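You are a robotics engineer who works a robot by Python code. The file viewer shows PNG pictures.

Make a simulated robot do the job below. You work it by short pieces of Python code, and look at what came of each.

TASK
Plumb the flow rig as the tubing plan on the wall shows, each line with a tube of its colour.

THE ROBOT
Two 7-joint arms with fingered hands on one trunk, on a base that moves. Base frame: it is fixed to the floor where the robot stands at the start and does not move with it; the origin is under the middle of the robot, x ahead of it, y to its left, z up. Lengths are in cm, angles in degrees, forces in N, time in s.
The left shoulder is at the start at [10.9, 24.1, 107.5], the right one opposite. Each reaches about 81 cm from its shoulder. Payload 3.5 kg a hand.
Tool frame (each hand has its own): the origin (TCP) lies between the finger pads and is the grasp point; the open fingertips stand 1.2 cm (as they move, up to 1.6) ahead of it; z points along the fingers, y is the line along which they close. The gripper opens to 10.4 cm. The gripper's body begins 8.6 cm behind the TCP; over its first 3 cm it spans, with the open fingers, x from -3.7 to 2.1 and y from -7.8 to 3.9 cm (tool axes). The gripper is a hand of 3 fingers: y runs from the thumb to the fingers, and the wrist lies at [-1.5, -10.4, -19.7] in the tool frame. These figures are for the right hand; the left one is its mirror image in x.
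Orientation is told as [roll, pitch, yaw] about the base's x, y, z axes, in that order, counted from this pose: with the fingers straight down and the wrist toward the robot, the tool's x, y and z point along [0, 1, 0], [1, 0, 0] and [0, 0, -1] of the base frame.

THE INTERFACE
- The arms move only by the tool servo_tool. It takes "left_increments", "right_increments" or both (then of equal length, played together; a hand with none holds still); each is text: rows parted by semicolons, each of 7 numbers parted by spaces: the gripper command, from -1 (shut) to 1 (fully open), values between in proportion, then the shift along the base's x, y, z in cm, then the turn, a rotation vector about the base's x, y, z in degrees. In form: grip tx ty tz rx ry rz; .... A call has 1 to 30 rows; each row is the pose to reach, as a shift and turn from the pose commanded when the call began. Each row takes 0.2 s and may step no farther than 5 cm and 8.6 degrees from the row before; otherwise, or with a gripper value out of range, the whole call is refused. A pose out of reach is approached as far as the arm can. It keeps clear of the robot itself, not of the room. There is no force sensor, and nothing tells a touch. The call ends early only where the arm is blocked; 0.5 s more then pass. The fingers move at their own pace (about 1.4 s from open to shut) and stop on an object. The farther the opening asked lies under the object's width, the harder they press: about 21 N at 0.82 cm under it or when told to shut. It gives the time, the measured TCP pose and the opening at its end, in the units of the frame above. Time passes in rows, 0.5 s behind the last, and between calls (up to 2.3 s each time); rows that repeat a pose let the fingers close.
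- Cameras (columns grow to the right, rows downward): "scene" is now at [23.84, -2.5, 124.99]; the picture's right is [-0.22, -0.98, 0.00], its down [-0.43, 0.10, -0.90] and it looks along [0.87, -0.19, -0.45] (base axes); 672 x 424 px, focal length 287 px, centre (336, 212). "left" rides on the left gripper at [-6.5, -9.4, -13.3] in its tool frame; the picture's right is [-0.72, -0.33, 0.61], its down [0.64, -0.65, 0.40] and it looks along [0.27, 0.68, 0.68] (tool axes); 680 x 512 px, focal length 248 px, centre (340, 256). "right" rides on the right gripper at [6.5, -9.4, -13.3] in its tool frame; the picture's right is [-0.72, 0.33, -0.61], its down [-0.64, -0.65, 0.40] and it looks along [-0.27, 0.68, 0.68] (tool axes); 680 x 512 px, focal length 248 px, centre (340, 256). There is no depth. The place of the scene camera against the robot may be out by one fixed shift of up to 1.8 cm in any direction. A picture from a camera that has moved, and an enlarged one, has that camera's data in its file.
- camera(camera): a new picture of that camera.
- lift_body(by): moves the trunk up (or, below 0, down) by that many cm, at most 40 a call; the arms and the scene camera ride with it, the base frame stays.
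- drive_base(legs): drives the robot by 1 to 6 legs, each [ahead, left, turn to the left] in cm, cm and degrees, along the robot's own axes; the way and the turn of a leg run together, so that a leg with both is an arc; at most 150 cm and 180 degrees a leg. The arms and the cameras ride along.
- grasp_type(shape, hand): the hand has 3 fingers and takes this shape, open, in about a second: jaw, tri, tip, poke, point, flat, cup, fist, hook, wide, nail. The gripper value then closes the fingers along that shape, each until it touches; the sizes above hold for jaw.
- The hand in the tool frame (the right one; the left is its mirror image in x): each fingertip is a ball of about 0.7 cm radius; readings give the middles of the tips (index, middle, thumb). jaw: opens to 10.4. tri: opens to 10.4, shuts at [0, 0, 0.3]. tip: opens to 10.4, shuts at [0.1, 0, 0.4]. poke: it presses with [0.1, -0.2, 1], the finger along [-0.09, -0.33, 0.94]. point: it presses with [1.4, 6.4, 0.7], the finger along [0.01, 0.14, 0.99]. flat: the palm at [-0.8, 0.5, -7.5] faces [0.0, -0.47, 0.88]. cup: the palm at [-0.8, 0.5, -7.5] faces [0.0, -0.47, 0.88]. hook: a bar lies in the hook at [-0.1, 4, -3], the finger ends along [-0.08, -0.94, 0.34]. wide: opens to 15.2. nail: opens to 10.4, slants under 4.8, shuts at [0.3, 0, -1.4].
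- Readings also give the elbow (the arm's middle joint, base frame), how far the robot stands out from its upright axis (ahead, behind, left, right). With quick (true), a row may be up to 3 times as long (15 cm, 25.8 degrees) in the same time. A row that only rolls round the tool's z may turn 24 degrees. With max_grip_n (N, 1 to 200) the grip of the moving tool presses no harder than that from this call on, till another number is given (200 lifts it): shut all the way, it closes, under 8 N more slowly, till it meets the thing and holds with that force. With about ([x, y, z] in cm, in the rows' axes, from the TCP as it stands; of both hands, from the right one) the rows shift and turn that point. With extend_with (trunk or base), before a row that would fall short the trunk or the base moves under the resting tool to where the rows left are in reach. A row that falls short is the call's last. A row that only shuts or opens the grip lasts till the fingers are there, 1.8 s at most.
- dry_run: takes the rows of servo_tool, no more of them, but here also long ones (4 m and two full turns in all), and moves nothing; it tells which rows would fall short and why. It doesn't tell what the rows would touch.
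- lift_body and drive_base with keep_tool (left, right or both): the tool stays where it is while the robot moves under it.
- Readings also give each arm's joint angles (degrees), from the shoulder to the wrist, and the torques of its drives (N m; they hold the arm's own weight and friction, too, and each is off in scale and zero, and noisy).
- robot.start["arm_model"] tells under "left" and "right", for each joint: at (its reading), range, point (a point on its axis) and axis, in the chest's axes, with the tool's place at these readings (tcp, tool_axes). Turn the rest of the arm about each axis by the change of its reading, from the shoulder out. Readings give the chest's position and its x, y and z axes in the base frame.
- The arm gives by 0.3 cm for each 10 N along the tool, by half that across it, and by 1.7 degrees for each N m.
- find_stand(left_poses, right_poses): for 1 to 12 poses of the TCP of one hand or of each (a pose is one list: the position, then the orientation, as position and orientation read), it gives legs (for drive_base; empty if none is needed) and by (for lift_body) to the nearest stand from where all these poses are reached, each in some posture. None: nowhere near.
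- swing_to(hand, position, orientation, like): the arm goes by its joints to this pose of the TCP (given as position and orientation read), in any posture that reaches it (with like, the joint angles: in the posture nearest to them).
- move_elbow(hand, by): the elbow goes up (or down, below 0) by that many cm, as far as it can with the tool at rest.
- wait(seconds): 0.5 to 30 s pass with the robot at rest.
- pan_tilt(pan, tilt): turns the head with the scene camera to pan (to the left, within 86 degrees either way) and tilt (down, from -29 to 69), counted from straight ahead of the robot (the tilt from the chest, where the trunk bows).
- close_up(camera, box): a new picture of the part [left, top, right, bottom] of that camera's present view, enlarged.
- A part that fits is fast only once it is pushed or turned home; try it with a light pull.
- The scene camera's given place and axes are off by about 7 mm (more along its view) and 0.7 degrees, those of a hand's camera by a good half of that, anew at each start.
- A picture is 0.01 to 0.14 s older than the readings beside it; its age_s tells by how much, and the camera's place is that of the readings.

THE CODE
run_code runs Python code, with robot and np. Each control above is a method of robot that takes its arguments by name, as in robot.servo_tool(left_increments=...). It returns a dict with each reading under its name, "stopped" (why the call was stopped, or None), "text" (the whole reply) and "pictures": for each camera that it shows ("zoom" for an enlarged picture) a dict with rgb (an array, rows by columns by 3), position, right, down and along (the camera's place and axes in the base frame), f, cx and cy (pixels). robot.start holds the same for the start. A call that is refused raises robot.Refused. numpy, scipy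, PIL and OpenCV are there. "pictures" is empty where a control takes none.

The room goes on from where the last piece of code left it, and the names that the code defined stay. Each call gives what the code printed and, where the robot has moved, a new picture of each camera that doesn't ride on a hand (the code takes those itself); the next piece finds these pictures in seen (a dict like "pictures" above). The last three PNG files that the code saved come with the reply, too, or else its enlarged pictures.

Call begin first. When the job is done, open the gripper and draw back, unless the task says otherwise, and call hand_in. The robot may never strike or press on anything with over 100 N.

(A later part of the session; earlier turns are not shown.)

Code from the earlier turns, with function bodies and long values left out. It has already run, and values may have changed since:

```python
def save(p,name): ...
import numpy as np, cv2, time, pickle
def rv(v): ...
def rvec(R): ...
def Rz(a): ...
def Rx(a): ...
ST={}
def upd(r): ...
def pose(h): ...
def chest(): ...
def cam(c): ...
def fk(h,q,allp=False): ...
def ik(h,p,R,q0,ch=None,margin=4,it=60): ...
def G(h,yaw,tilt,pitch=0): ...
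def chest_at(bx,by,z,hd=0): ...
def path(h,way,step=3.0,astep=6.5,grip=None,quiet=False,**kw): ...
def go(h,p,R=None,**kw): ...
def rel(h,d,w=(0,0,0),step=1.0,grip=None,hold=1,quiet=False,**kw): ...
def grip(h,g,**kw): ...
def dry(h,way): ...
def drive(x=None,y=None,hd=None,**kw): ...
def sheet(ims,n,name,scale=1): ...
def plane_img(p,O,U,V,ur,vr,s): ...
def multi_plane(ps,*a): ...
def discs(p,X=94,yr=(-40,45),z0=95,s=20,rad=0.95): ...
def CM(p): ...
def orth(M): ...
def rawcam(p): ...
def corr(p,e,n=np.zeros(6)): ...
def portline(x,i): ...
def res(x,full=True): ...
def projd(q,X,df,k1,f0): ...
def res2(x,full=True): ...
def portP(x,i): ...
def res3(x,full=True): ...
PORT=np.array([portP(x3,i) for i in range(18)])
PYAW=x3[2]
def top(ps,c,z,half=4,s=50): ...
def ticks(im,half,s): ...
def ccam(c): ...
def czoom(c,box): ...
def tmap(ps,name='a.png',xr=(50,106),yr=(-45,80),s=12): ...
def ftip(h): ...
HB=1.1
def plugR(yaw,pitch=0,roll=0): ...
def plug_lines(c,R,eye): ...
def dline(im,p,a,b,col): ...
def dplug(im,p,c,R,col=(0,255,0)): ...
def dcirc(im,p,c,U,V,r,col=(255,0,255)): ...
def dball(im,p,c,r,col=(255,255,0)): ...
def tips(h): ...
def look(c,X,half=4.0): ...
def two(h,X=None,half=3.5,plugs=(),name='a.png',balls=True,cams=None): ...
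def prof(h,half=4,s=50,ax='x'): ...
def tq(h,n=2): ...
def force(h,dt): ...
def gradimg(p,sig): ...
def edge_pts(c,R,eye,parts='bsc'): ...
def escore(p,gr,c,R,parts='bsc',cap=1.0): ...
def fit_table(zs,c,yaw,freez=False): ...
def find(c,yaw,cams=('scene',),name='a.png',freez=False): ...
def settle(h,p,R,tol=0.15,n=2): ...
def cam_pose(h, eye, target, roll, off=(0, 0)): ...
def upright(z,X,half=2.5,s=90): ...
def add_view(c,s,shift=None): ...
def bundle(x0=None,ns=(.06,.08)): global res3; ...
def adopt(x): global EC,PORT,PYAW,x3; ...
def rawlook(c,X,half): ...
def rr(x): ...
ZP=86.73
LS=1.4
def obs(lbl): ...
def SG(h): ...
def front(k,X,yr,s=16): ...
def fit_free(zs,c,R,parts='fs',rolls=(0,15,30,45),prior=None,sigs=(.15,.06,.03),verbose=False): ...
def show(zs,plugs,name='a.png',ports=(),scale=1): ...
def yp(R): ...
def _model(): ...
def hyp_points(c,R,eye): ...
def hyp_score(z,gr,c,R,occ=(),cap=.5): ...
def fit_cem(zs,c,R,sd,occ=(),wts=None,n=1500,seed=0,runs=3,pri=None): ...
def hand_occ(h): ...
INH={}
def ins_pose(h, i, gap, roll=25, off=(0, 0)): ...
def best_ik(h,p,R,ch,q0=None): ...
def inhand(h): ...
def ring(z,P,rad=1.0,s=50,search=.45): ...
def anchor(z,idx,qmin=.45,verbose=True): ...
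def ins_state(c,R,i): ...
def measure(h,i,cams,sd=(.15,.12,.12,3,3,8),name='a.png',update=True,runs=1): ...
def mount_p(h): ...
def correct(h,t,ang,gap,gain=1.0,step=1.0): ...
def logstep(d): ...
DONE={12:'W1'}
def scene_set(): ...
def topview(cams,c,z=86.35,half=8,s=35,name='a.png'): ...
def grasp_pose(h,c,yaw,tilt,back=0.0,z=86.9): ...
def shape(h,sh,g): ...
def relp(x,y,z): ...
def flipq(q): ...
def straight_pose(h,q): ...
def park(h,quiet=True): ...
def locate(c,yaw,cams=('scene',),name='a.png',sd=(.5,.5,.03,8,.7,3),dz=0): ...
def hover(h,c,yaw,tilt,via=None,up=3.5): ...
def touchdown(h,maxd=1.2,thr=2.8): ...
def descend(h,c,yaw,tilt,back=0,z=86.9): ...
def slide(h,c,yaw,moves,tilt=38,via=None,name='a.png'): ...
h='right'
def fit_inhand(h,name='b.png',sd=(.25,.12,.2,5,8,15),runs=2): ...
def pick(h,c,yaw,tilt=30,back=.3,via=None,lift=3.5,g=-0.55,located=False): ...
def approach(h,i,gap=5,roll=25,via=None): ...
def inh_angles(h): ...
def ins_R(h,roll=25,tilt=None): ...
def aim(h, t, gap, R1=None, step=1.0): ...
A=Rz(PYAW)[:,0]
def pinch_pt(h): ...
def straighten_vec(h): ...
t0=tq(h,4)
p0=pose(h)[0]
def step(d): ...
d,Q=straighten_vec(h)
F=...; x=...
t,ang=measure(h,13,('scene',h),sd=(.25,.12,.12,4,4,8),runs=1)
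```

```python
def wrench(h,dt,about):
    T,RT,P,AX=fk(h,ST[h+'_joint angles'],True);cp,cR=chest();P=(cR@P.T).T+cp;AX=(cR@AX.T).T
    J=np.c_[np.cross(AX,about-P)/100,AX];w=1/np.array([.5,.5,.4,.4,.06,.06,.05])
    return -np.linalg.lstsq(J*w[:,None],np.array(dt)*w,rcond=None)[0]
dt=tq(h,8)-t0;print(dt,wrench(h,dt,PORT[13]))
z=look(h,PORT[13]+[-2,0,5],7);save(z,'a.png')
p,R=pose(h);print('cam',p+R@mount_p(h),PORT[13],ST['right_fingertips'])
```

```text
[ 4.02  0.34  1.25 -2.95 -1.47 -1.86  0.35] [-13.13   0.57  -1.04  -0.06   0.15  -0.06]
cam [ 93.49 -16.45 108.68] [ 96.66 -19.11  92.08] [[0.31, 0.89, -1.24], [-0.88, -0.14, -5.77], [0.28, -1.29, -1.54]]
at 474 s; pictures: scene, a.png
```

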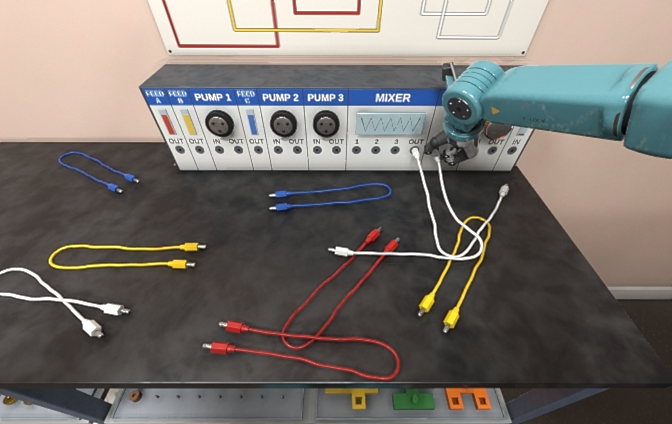

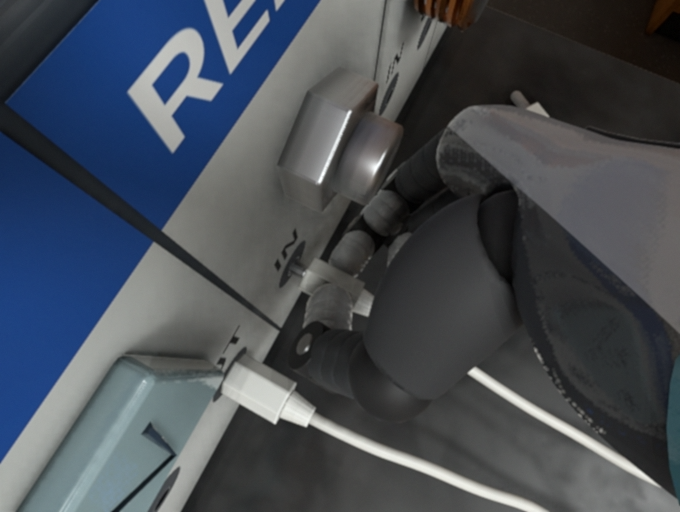

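```python
for k in range(5):
    F=step(-A*.15)
    if F[0]>-2.5: break
grip(h,-0.68,quiet=True,max_grip_n=200);upd(robot.wait(seconds=.5));print(ST[h+'_width'],force(h,tq(h,2)-t0))
t,ang=measure(h,13,('scene',h),sd=(.25,.2,.2,4,5,10),runs=1)
c,Rp=inhand(h);print(Rz(PYAW).T@(pinch_pt(h)-c))
```

```text
[-0.15 -0.   -0.  ] [ 1.34 -0.23  0.38] [-10.46  -0.91  -1.17] 0.63
[-0.15 -0.   -0.  ] [ 1.34 -0.23  0.38] [-7.71 -0.02 -1.69] 0.62
[-0.15 -0.   -0.  ] [ 1.33 -0.22  0.39] [-5.32  0.53 -1.4 ] 0.62
[-0.15 -0.   -0.  ] [ 1.4  -0.11  0.38] [-2.73  0.78 -2.2 ] 0.63
[-0.15 -0.   -0.  ] [ 1.17 -0.21  0.43] [ 0.9   0.35 -0.22] 0.63
1.65 [-0.03 -0.04  0.13]
 anchor scene [12] [-0.03 -0.01 -0.04]
 anchor right [13] [-0.02 -0.02 -0.  ]
tip [ 0.75  0.04 -0.14] ang [-1.39  0.52] score 0.34 inhand [ 0.44 -0.23 -0.92] moved [ 0.25 -0.02 -0.02  2.21  1.18  4.27]
[-0.33 -0.2   0.35]
at 482 s; pictures: scene, a.png
```

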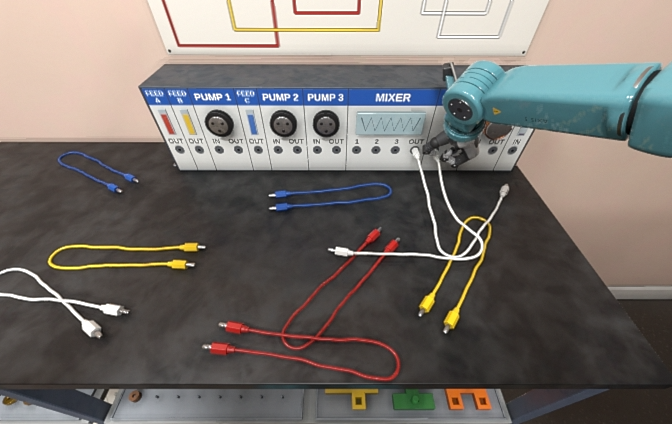

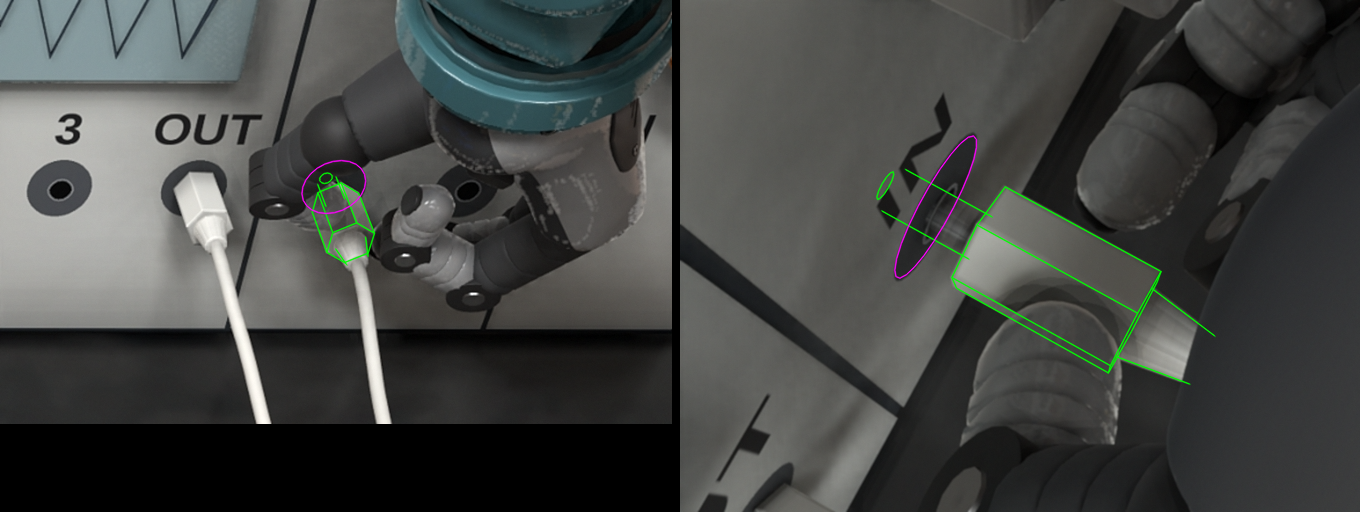

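```python
step(np.array([0,.13,-.28]))
grip(h,-1,max_grip_n=8,quiet=True);grip(h,-1,max_grip_n=20,quiet=True);upd(robot.wait(seconds=.5))
F=force(h,tq(h,3)-t0);print(F,ST[h+'_width'])
for k in range(8):
    F=step(A*.2+np.clip([0,F[1]*.015,F[2]*.015],-.06,.06))
    if F[0]<-14: break
print(wrench(h,tq(h,4)-t0,PORT[13]))
z=look(h,PORT[13]+[-2,0,0],4);save(z,'a.png')
```

```text
[ 0.    0.13 -0.28] [ 1.08 -0.06  0.22] [-0.24  0.17  0.62] 1.65
[ 0.29 -1.07  2.03] 0.69
[ 0.2  -0.01  0.03] [ 1.17 -0.16  0.1 ] [-5.04 -0.62  3.01] 0.69
[ 0.2  -0.01  0.05] [ 1.21 -0.07  0.17] [-9.32 -0.79  2.98] 0.73
[ 0.2  -0.01  0.04] [ 1.22 -0.09  0.18] [-9.76 -0.94  1.28] 0.72
[ 0.2  -0.01  0.02] [ 1.36 -0.19  0.33] [-14.12  -1.09   1.71] 0.72
[-14.4   -0.61   1.65  -0.08   0.16  -0.12]
at 492 s; pictures: scene, a.png
```

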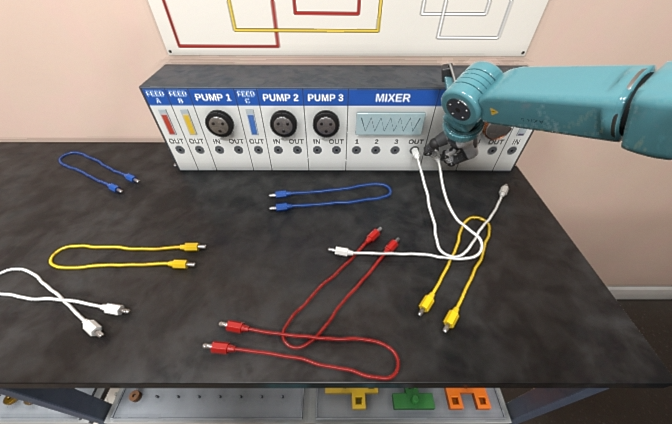

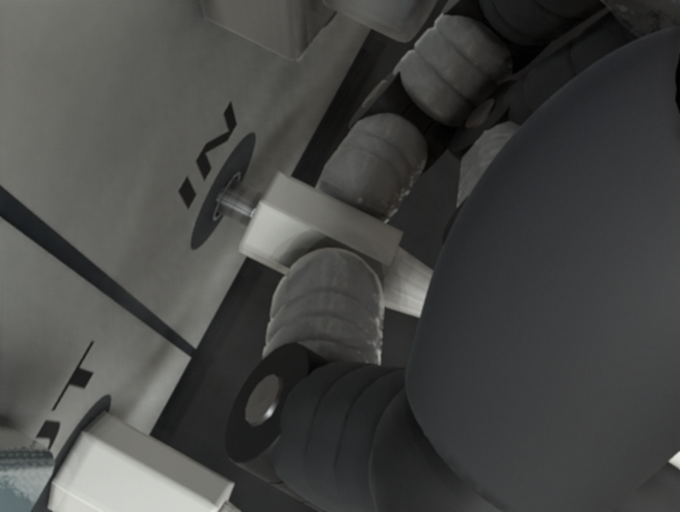

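```python
ims=[]
for k in range(8):
    Fp=F;F=step(A*.15+np.clip([0,F[1]*.015,F[2]*.015],-.06,.06))
    ims.append(upright(look(h,PORT[13]-A*1.3,3),PORT[13]-A*1.3,3,60))
    if F[0]<-22 or F[0]>Fp[0]+3: break
print(wrench(h,tq(h,4)-t0,PORT[13]));sheet(ims,4,'a.png')
```

```text
[ 0.15 -0.01  0.03] [ 1.36 -0.18  0.26] [-17.48  -0.81   2.2 ] 0.72
[ 0.15 -0.01  0.03] [ 1.49 -0.28  0.29] [-17.49  -0.44   1.84] 0.74
[ 0.15 -0.    0.03] [ 1.55 -0.14  0.34] [-20.59  -0.3    2.63] 0.75
[ 0.15 -0.    0.04] [ 1.72 -0.31  0.29] [-21.82  -0.26   2.61] 0.76
[ 0.15 -0.    0.04] [ 1.88 -0.15  0.32] [-22.67  -0.6    2.97] 0.78
[-23.26  -0.3    2.95  -0.03   0.08  -0.12]
at 499 s; pictures: scene, a.png
```

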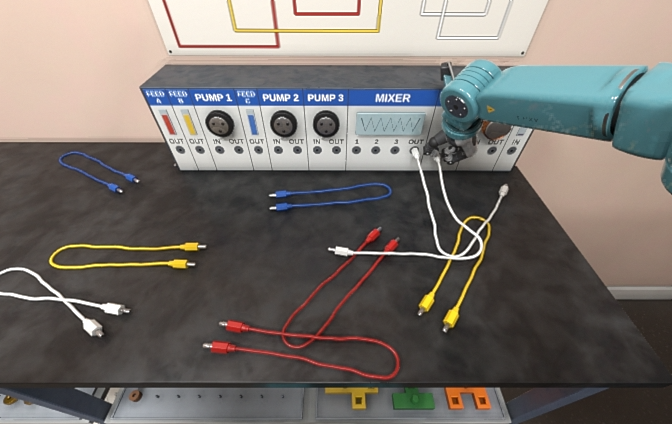

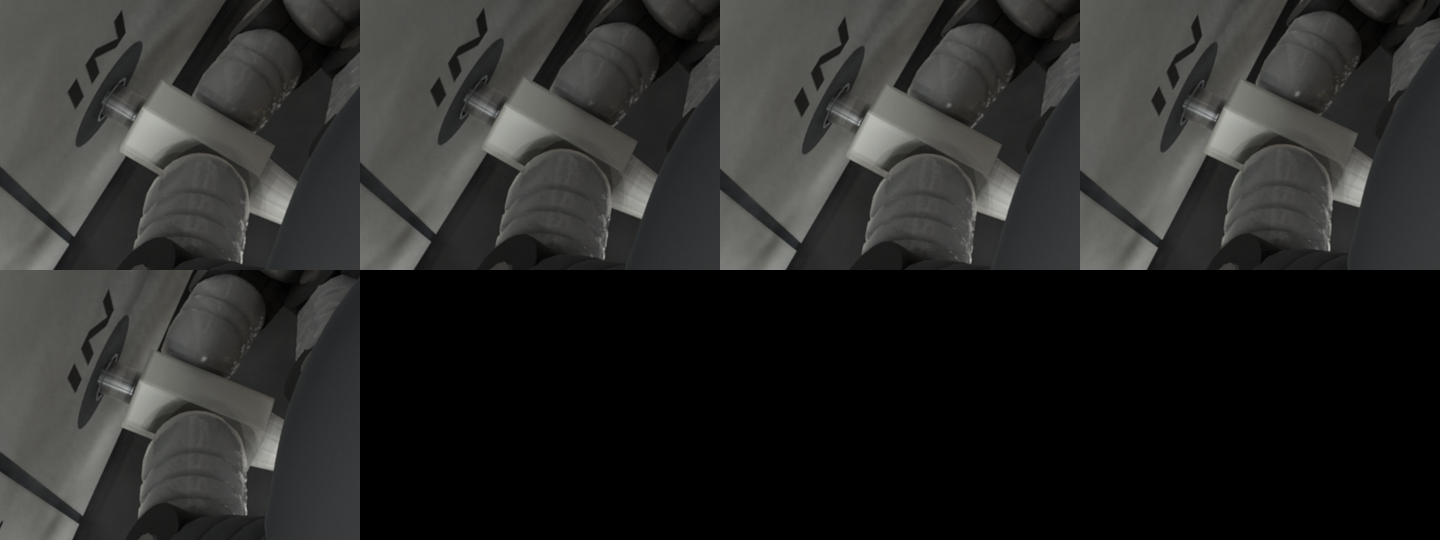

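```python
for k in range(8):
    F=step(-A*.2)
    if F[0]>-3: break
grip(h,-0.58,quiet=True,max_grip_n=200);upd(robot.wait(seconds=.5))
pI,RI=pose(h)
rel(h,-RI[:,2]*2.5-A*.5,step=.6,quiet=True);rel(h,[-5,0,0],quiet=True)
z1=anchor(look(h,PORT[13],7),[12,13,14]);z=look(h,PORT[13]-A*1.3,2.5);z['position']=z['position']+z1['shift']
s1=anchor(look('scene',PORT[13],7),[11,12,13]);s=look('scene',PORT[13]-A*1.3,2.5);s['position']=s['position']+s1['shift']
c,Rp,rs=fit_cem([s,z],PORT[13]-A*1.7,plugR(PYAW,0,20),(.2,.15,.15,5,5,15),runs=2);print(ins_state(c,Rp,13),rs[0][0])
show([s,z],[(c,Rp)],'b.png',[PORT[13]]);sheet([s['rgb'],z['rgb']],2,'a.png')
```

```text
[-0.2 -0.  -0. ] [ 1.87 -0.14  0.33] [-16.61  -1.54   2.1 ] 0.77
[-0.2 -0.  -0. ] [ 1.86 -0.15  0.33] [-13.74  -0.39   1.63] 0.76
[-0.2 -0.  -0. ] [ 1.83 -0.15  0.33] [-8.55 -0.57  1.27] 0.74
[-0.2 -0.  -0. ] [ 1.85 -0.13  0.36] [-3.81 -0.98  0.81] 0.68
[-0.2 -0.  -0. ] [ 1.73 -0.07  0.29] [ 1.37 -1.96  0.71] 0.7
 anchor right [12, 13, 14] [-0.11 -0.   -0.02]
 anchor scene [11, 12, 13] [-0.03 -0.01 -0.03]
(array([0.79, 0.06, 0.  ]), array([0.27, 3.12])) 0.35240475899654555
at 509 s; pictures: scene, b.png, a.png
```

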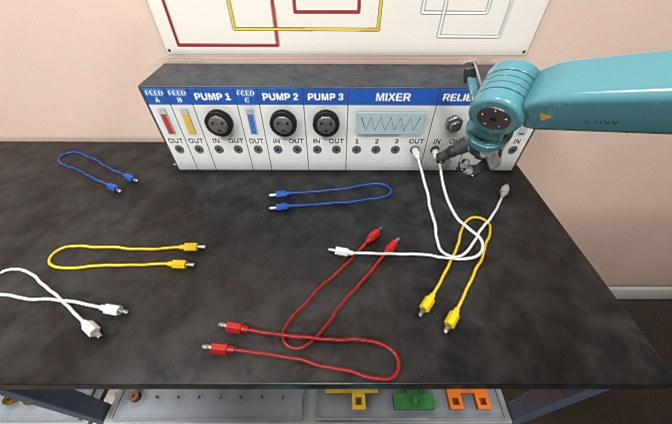

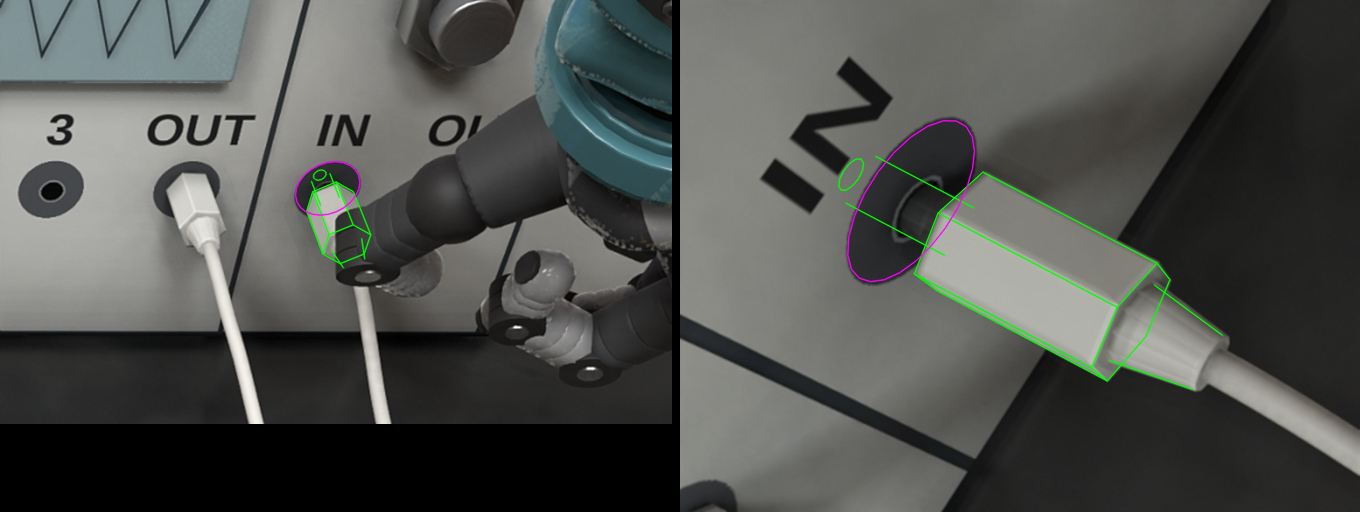

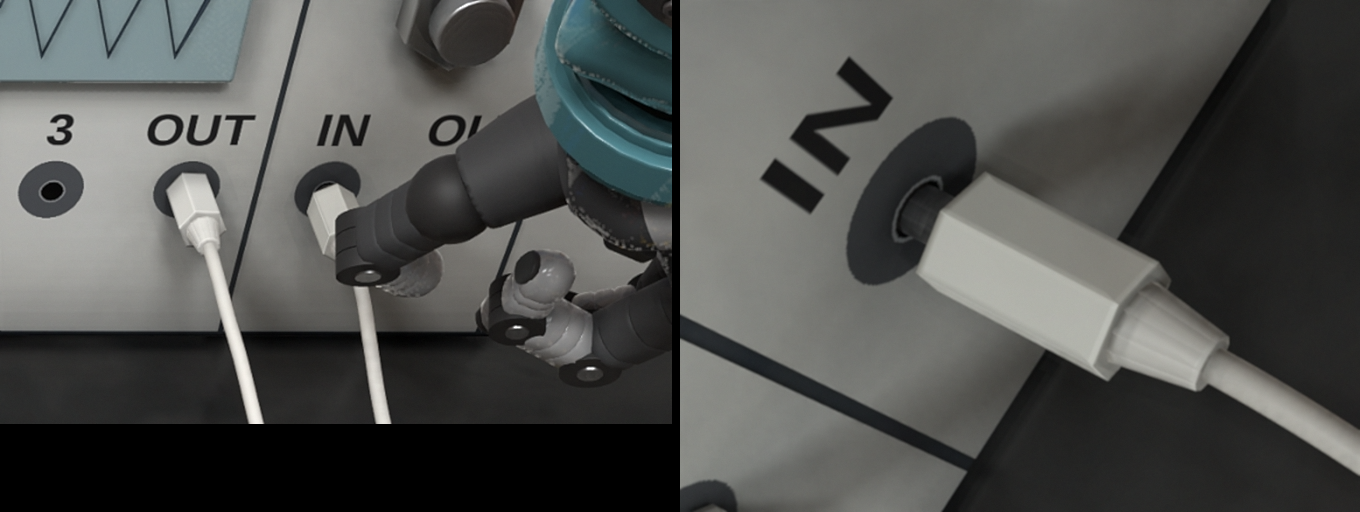

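```python
lib13=r'''
def true_tcp(h,i):
    z=anchor(look(h,PORT[i],7),[i-1,i,i+1,i+SG(h)*2],verbose=False);p,R=pose(h)
    return (z['position']-R@mount_p(h) if z['used'] else p),z['used']
def tip_on(h,i,depth,back=.35,tilt=52):
    A=Rz(PYAW)[:,0];c=PORT[i]+A*(depth-LS-HB)
    shape(h,'tip',-0.56)
    p,R=grasp_pose(h,c,PYAW,tilt,back,c[2]-.08)
    path(h,[(p+[-5,0,4],R),(p+[-.5,0,2.5],R)],step=1.5,quiet=True);settle(h,p+[-.5,0,2.5],R,n=1)
    q,u=true_tcp(h,i);rel(h,p-q,step=.6,quiet=True,hold=2)
    q,u=true_tcp(h,i);print('off',q-p,u)
    if np.linalg.norm(q-p)>.07: rel(h,p-q,quiet=True,hold=2)
    return c
'''
open('lib13.py','w').write(lib13);exec(lib13)
rel(h,[-2,0,3],quiet=True)
c=tip_on(h,13,0.79)
two(h,c,3,balls=False);
```

```text
off [0.07 0.04 0.01] [12, 13, 14, 15]
at 518 s; pictures: scene, a.png
```

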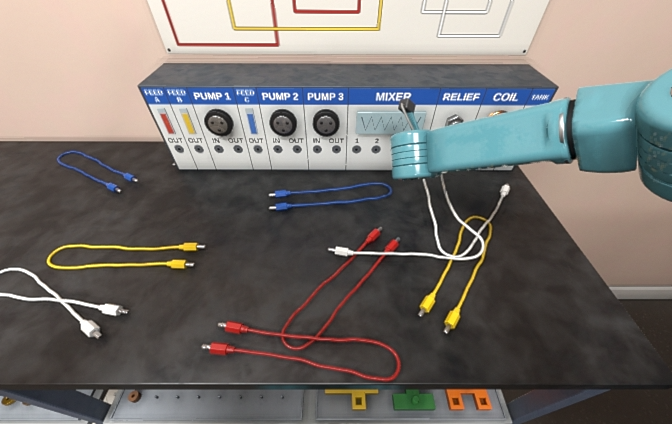

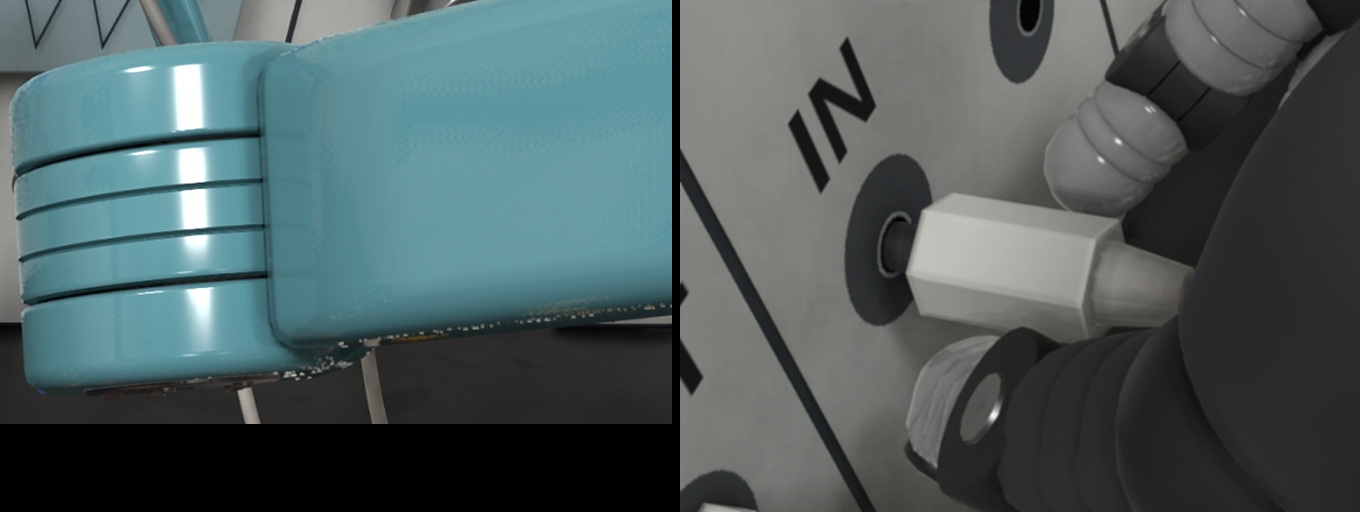

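```python
t0=tq(h,4);p0=pose(h)[0];ims=[]
def shot(i): ims.append(upright(look(h,PORT[i]-A*1.3,3),PORT[i]-A*1.3,3,60))
grip(h,-1,max_grip_n=6,quiet=True);upd(robot.wait(seconds=.5));print(force(h,tq(h,3)-t0),ST[h+'_width']);shot(13)
grip(h,-1,max_grip_n=16,quiet=True);upd(robot.wait(seconds=.5));F=force(h,tq(h,3)-t0);print(F,ST[h+'_width']);shot(13)
for k in range(10):
    Fp=F;F=step(A*.17+np.clip([0,F[1]*.02,F[2]*.02],-.07,.07));shot(13)
    if F[0]<-16 or ST[h+'_width']<.4: break
print(wrench(h,tq(h,4)-t0,PORT[13]));sheet(ims,4,'a.png')
```

```text
[-0.47 -2.01 -0.2 ] 0.49
[-1.42 -2.71 -0.9 ] 0.63
[ 0.17 -0.05 -0.02] [-0.15 -0.03 -0.03] [-3.78 -2.28 -0.99] 0.64
[ 0.17 -0.04 -0.02] [ 0.04 -0.1  -0.08] [-7.25 -1.82 -0.62] 0.64
[ 0.17 -0.03 -0.01] [ 0.14 -0.09 -0.11] [-9.6  -1.62 -0.62] 0.62
[ 0.17 -0.03 -0.01] [ 0.42 -0.15 -0.07] [-9.73 -1.22 -0.43] 0.64
[ 0.17 -0.02 -0.01] [ 0.42 -0.12 -0.04] [-8.75 -0.64 -0.89] 0.64
[ 0.17 -0.01 -0.02] [ 0.49 -0.25 -0.11] [-10.92  -0.45  -0.37] 0.64
[ 0.17 -0.01 -0.01] [ 0.51 -0.26 -0.12] [-12.43   0.54  -0.74] 0.65
[ 0.17  0.01 -0.01] [ 0.52 -0.27 -0.11] [-15.37   0.81  -0.17] 0.59
[ 0.17  0.02 -0.  ] [ 0.77 -0.18  0.11] [-16.4   -0.69  -0.56] 0.61
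[-17.7   -1.61   0.44   0.26   0.03   0.25]
at 537 s; pictures: scene, a.png
```

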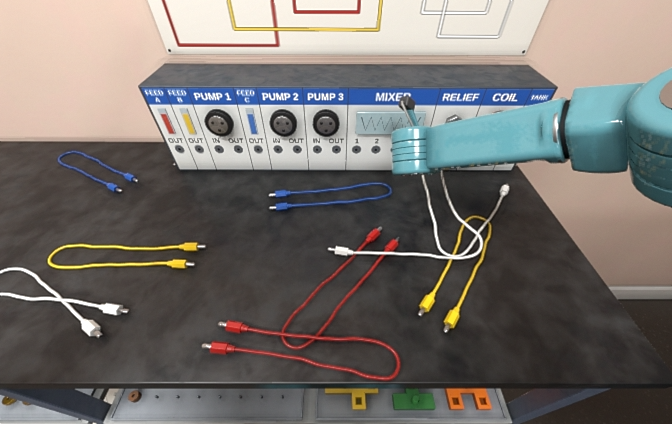

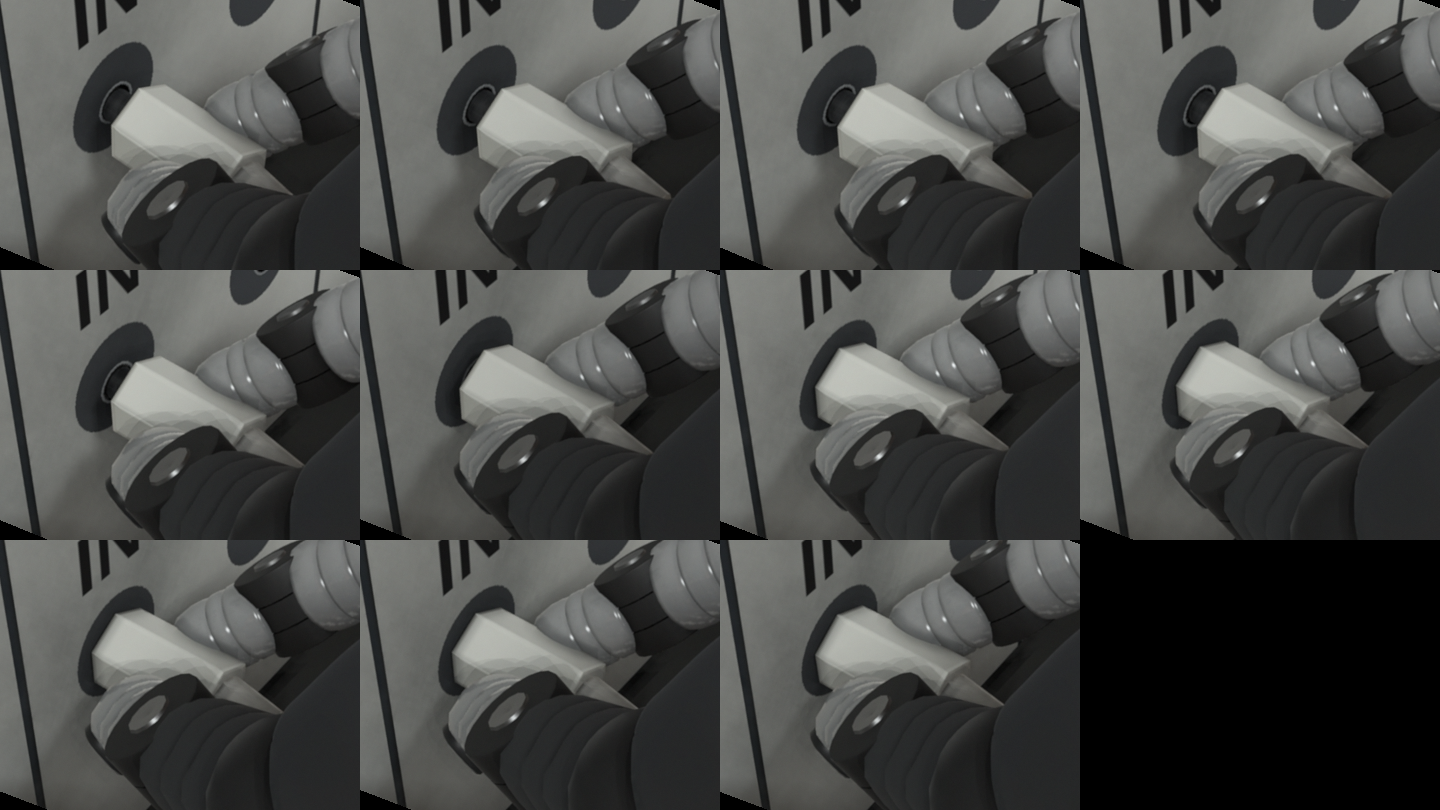

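```python
lib14=r'''
def seated(h,i,name='a.png',cams=None,d0=1.3):
    A=Rz(PYAW)[:,0];zs=[]
    for k in cams or (h,):
        z1=anchor(look(k,PORT[i],8),[i-2,i-1,i,i+1,i+2],verbose=False);z=look(k,PORT[i]-A*1.2,2.5);z['position']=z['position']+z1['shift'];zs.append(z)
    c0=PORT[i]+A*(d0-LS-HB)
    c,Rp,rs=fit_cem(zs,c0,plugR(PYAW,0,0),(.3,.05,.05,2,2,15),runs=3,n=900);t,ang=ins_state(c,Rp,i)
    print('port',i,'depth %.2f'%t[0],t[1:],ang,'score %.2f'%rs[0][0],[z1['used']]);show(zs,[(c,Rp)],name,[PORT[i]],scale=.6);return t[0]
def pulltest(h,t0,Fmax=3.5):
    A=Rz(PYAW)[:,0];F=force(h,tq(h,2)-t0);L=[];tot=0
    if F[0]<-6: d=(-F[0]-4)/25;rel(h,-A*d,quiet=True);tot+=d
    for k in range(8):
        rel(h,-A*.14,quiet=True);tot+=.14;F=force(h,tq(h,2)-t0);L.append(round(F[0],1))
        if F[0]>Fmax: break
    rel(h,A*.18,quiet=True);print('pull',L,'back %.2f'%tot);return F[0]>Fmax
def release(h):
    A=Rz(PYAW)[:,0];grip(h,-0.6,quiet=True,max_grip_n=200);upd(robot.wait(seconds=.5));R=pose(h)[1]
    u=-R[:,2]+A*(R[:,2]@A);u/=np.linalg.norm(u)
    rel(h,u*2.6-A*.6,step=.6,quiet=True);rel(h,[-4,0,.8],quiet=True)
'''
open('lib14.py','w').write(lib14);exec(lib14)
pulltest(h,t0);release(h);seated(h,13);seated(h,12,'b.png');DONE[13]='W2'
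```

```text
pull [np.float64(-5.9), np.float64(-3.4), np.float64(-1.3), np.float64(2.8), np.float64(4.1)] back 1.22
port 13 depth 1.31 [ 0.04 -0.03] [-0.91  0.52] score 0.33 [[12, 13, 14, 15]]
port 12 depth 1.33 [-0.04  0.04] [0.47 0.25] score 0.36 [[11, 12, 13, 14]]
at 549 s; pictures: scene, a.png, b.png
```

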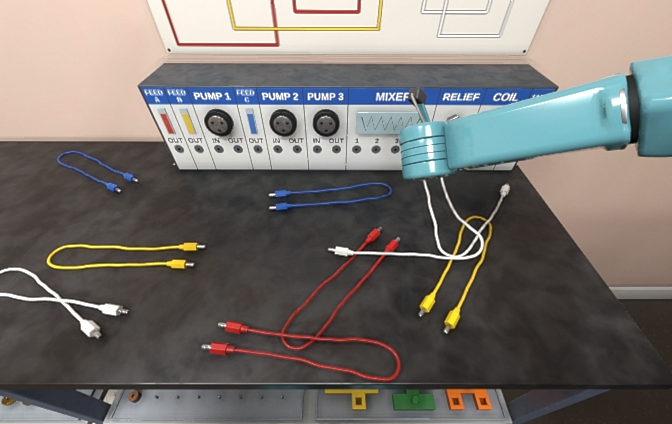

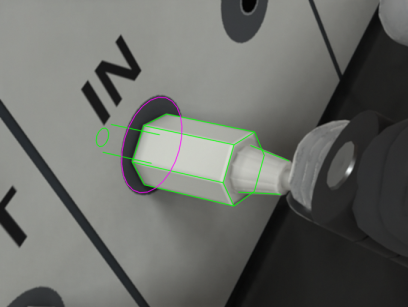

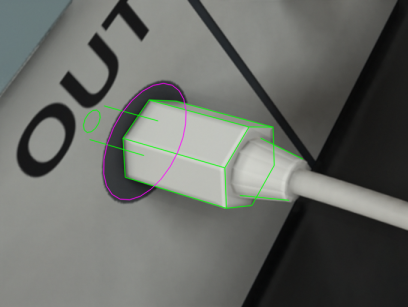

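```python
park('right')
SS=scene_set();tmap(SS,'b.png')
r=drive(23,45,0)
upd(robot.pan_tilt(pan=75,tilt=40));save(cam('scene'),'a.png');save(cam('left'),'c.png')
upd(robot.pan_tilt(pan=0,tilt=45));
```

```text
base [23.26 44.3  -0.3 ] None
at 559 s; pictures: scene, b.png, a.png, c.png
```

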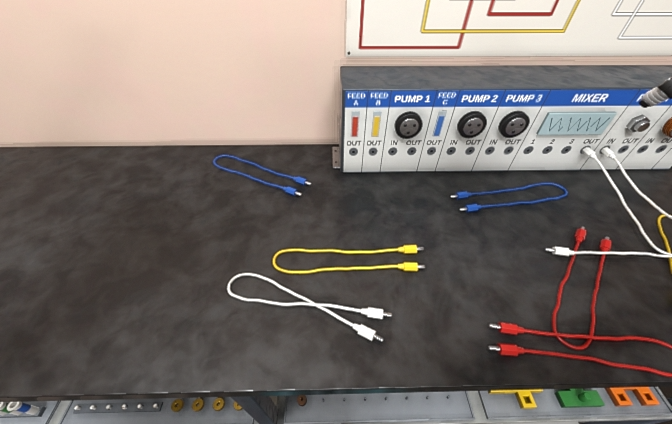

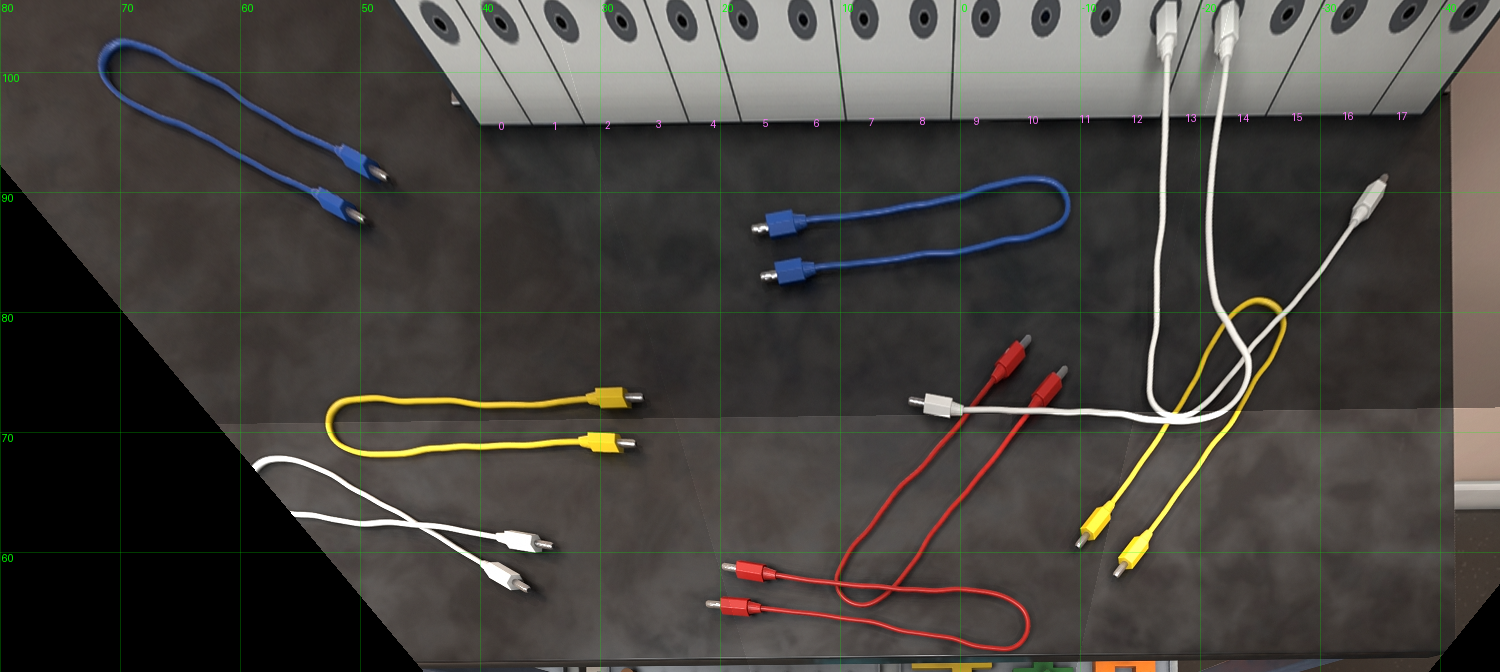

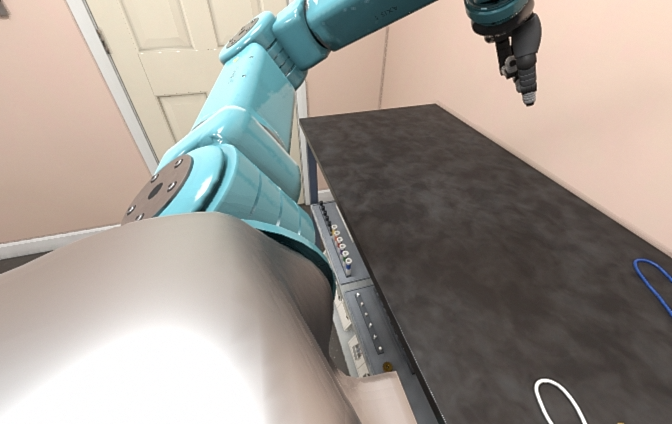

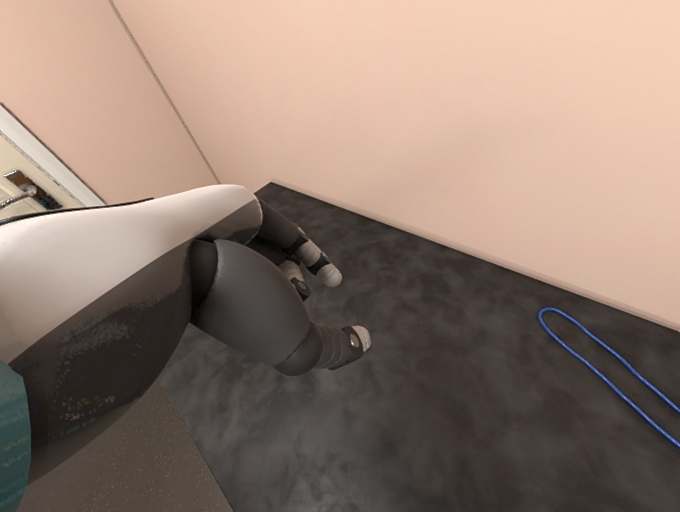

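```python
r=drive(22,80,0)
h='right';shape(h,'tip',-0.5)
p,R=grasp_pose(h,[60.6,36.4],-98,32)
print(dry(h,[(np.array([64,42,104.]),G(h,-30,30)),(p+[0,4,7],R),(p+[0,4,3],R),(p,R)]))
for by in (75,80,85):
  for cz in (115,122):
    print(by,cz,ik(h,p,R,[100,40,-112,80,-73,105,56],chest_at(22,by,cz),margin=0)[:2])
```

```text
base [21.66 80.4   0.3 ] None
every row is in reach
right fingertips at the last pose, as now bent (base frame): [[66.6, 18.9, 86.8], [70.1, 21.2, 90.7], [70.2, 17.4, 86.9]]
75 115 (array([ 103.57,   47.39, -116.48,   93.99,  -74.86,  110.72,   64.49]), np.float64(0.004534421804977446))
75 122 (array([  91.35,   39.48, -119.2 ,   79.44,  -78.06,  103.52,   57.62]), np.float64(0.002177337262154235))
80 115 (array([ 104.71,   52.7 , -118.27,   91.68,  -79.53,  111.55,   56.61]), np.float64(0.0006557467879617066))
80 122 (array([  91.85,   44.17, -120.5 ,   76.99,  -81.48,  103.38,   50.59]), np.float64(0.003445824083613248))
85 115 (array([ 105.57,   56.98, -119.8 ,   87.66,  -84.39,  111.84,   47.94]), np.float64(0.002582166073674156))
85 122 (array([  91.94,   47.8 , -121.58,   72.59,  -84.77,  102.82,   42.73]), np.float64(0.008162059466324976))
at 562 s; pictures: scene
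```

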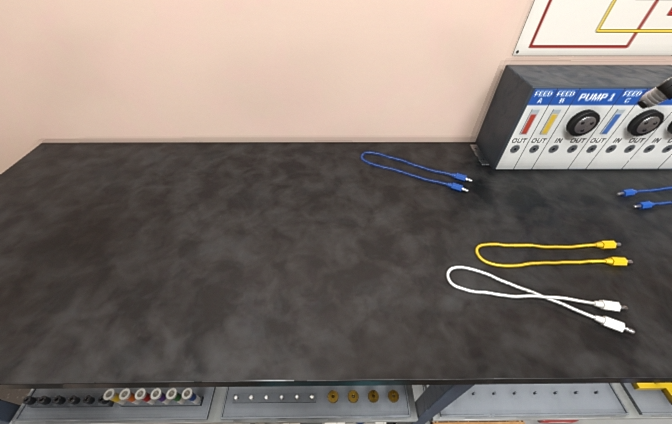

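```python
lib15=r'''
def slide(h,c,yaw,moves,tilt=36,via=None,name='a.png',g=-0.55,back=0):
    shape(h,'tip',g)
    if not hover(h,c,yaw,tilt,via): return None
    c,yaw=locate(c,yaw,(h,),name)
    dz=descend(h,c,yaw,tilt,back)
    grip(h,-1,max_grip_n=3,quiet=True);rel(h,[0,0,.12],quiet=True);w=[ST[h+'_width']]
    for c2,y2 in moves:
        d=np.array([c2[0]-c[0],c2[1]-c[1],0]);n=max(1,int(np.ceil(max(np.linalg.norm(d)/10,abs(y2-yaw)/60))))
        for k in range(n): rel(h,d/n,[0,0,(y2-yaw)/n],step=.6,quiet=True);w.append(ST[h+'_width'])
        c,yaw=np.array([c2[0],c2[1],ZP]),y2
    print('dz %.2f widths'%dz,w)
    grip(h,-0.55,quiet=True,max_grip_n=200);rel(h,[0,0,2.5],quiet=True)
    return c,yaw
def pick(h,c,yaw,tilt=30,back=.2,via=None,lift=3.0,g=-0.55,located=False,f=6):
    if ST[h+'_shape']!='nail':
        if pose(h)[0][2]<90: rel(h,[0,0,90.5-pose(h)[0][2]],quiet=True)
    shape(h,'nail',g)
    if not located:
        if not hover(h,c,yaw,tilt,via): return False
        c,yaw=locate(c,yaw,(h,),'a.png')
    dz=descend(h,c,yaw,tilt,back,86.85)
    grip(h,-1,max_grip_n=f,quiet=True);upd(robot.wait(seconds=.5));w=[ST[h+'_width']]
    rel(h,[0,0,1.1],step=.4,quiet=True);w.append(ST[h+'_width'])
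    rel(h,[0,0,lift],step=.7,quiet=True);w.append(ST[h+'_width'])
    print('dz %.2f widths'%dz,w)
    R=G(h,0,tilt);INH[h]=(np.array([.3*SG(h),-.2,-1.4])+R.T@[back+.1,0,0],R.T@plugR(0,3,25))
    fit_inhand(h);return ST[h+'_width']>0.35
'''
open('lib15.py','w').write(lib15);exec(lib15)
out=slide(h,[60.6,36.4],-98,[([62.3,31.5],-72)],tilt=32,via=[(np.array([64,42,104.]),G(h,-30,30))],name='c.png',g=-0.6)
if out: print(pick(h,*out))
```

```text
plug [61.11 36.5  86.73] yaw,pitch [-97.78  -0.36] score 0.50
touch cmd 87.03 z 87.18 [-0.16 -0.05  4.56]
dz 0.11 widths [0.48, 0.59]
plug [62.61 31.48 86.73] yaw,pitch [-81.8    0.19] score 0.53
touch cmd 85.13 z 85.44 [-0.36  0.99  4.68]
dz 0.03 widths [1.08, 0.97, 0.97]
inhand [ 0.36 -0.17 -1.25] tilt 28.1 side 1.9 scores [np.float64(0.48), np.float64(0.48)] w 0.97
True
at 604 s; pictures: scene, c.png, a.png, b.png
```

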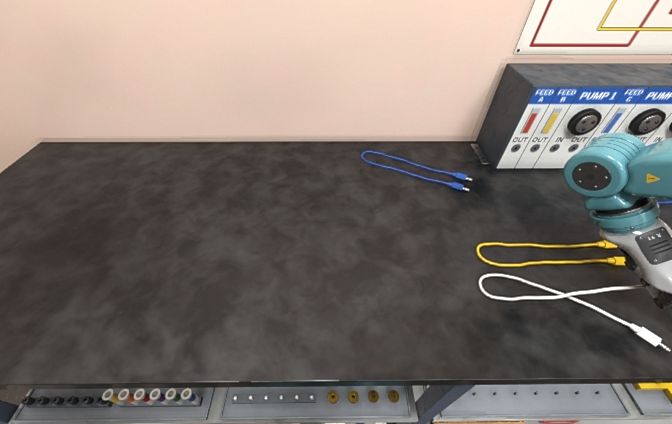

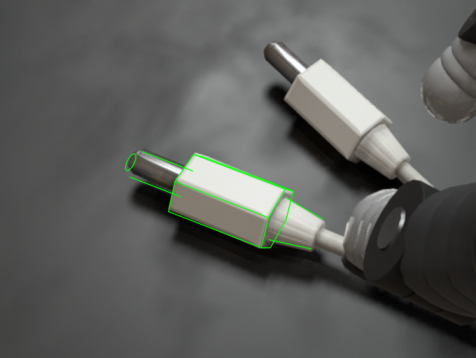

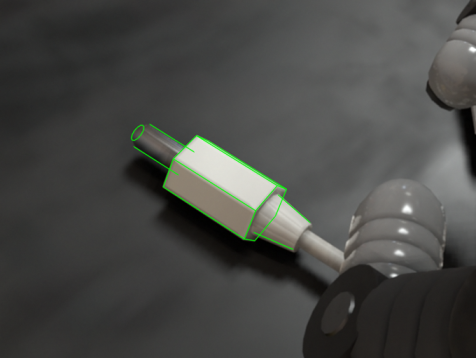

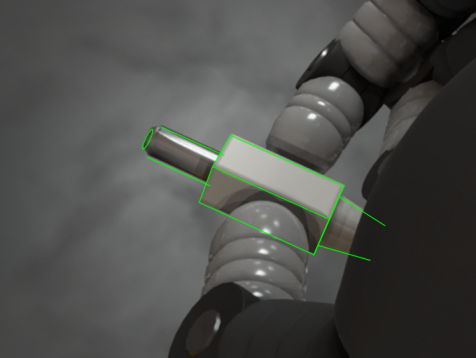

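```python
go(h,[67,30,97],G(h,-70,30),step=1.5,quiet=True)
r=drive(22,58,0);print(ST[h+'_width']);save(cam('scene'),'a.png')
r=drive(22,36,0);print(ST[h+'_width'])
go(h,[71,-15,97],G(h,-30,30),step=1.5,astep=4,quiet=True)
r=drive(23,20,0,keep_tool=h);fit_inhand(h)
```

```text
base [22.05 58.73  0.3 ] None
0.97
base [21.97 35.11  0.  ] None
0.97
base [22.38 19.94 -0.6 ] None
inhand [ 0.47 -0.34 -1.3 ] tilt 19.5 side 9.6 scores [np.float64(0.55), np.float64(0.55)] w 0.91
at 618 s; pictures: scene, a.png, b.png
```

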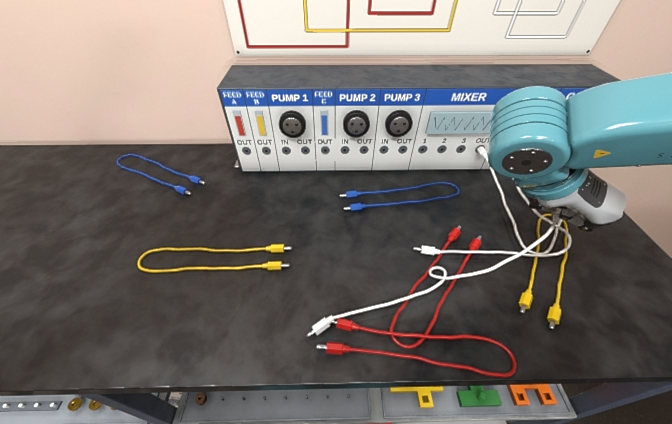

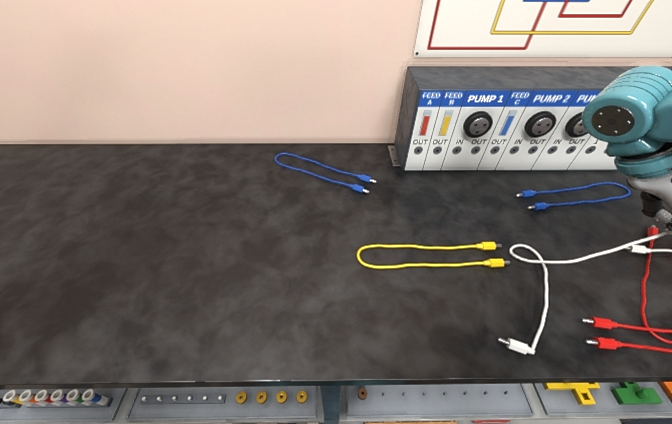

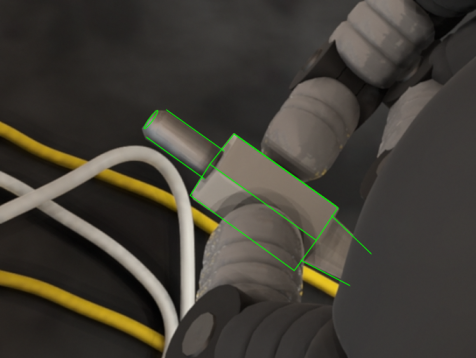

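```python
go(h,[76,-20,98],G(h,-20,30),step=1.2,astep=4,quiet=True)
r=drive(23,-1,0,keep_tool=h)
def approach(h,i,gap=4,roll=25,tilt=None,via=None):
    R=ins_R(h,roll,tilt);cin,Rin=INH[h];A=Rz(PYAW)[:,0]
    p=PORT[i]-A*gap-R@(cin+Rin[:,0]*(HB+LS))
    ok=path(h,list(via or [])+[(p+[-3,0,3],R),(p,R)],step=1.5,astep=4,quiet=True)
    settle(h,p,R,n=1);print('q',ST[h+'_joint angles'],'w',ST[h+'_width']);return ok
approach(h,14,tilt=24)
t,ang=measure(h,14,('scene',h),sd=(.2,.15,.2,6,8,12),runs=2);print(inh_angles(h))
```

```text
base [23.73  0.15  0.3 ] None
q [107.6, 34.1, -113.7, 80.5, -107.8, 63.8, -32.1] w 0.76
 anchor scene [13, 14] [-0.01 -0.   -0.03]
 anchor right [13, 14, 15] [0.01 0.01 0.01]
tip [-4.11  0.2  -0.09] ang [-4.21 13.88] score 0.40 inhand [ 0.32 -0.27 -0.89] moved [ 0.   -0.39 -0.21  9.45  4.26  8.65]
(np.float64(9.340792615670784), np.float64(7.047150755807815))
at 628 s; pictures: scene, a.png
```

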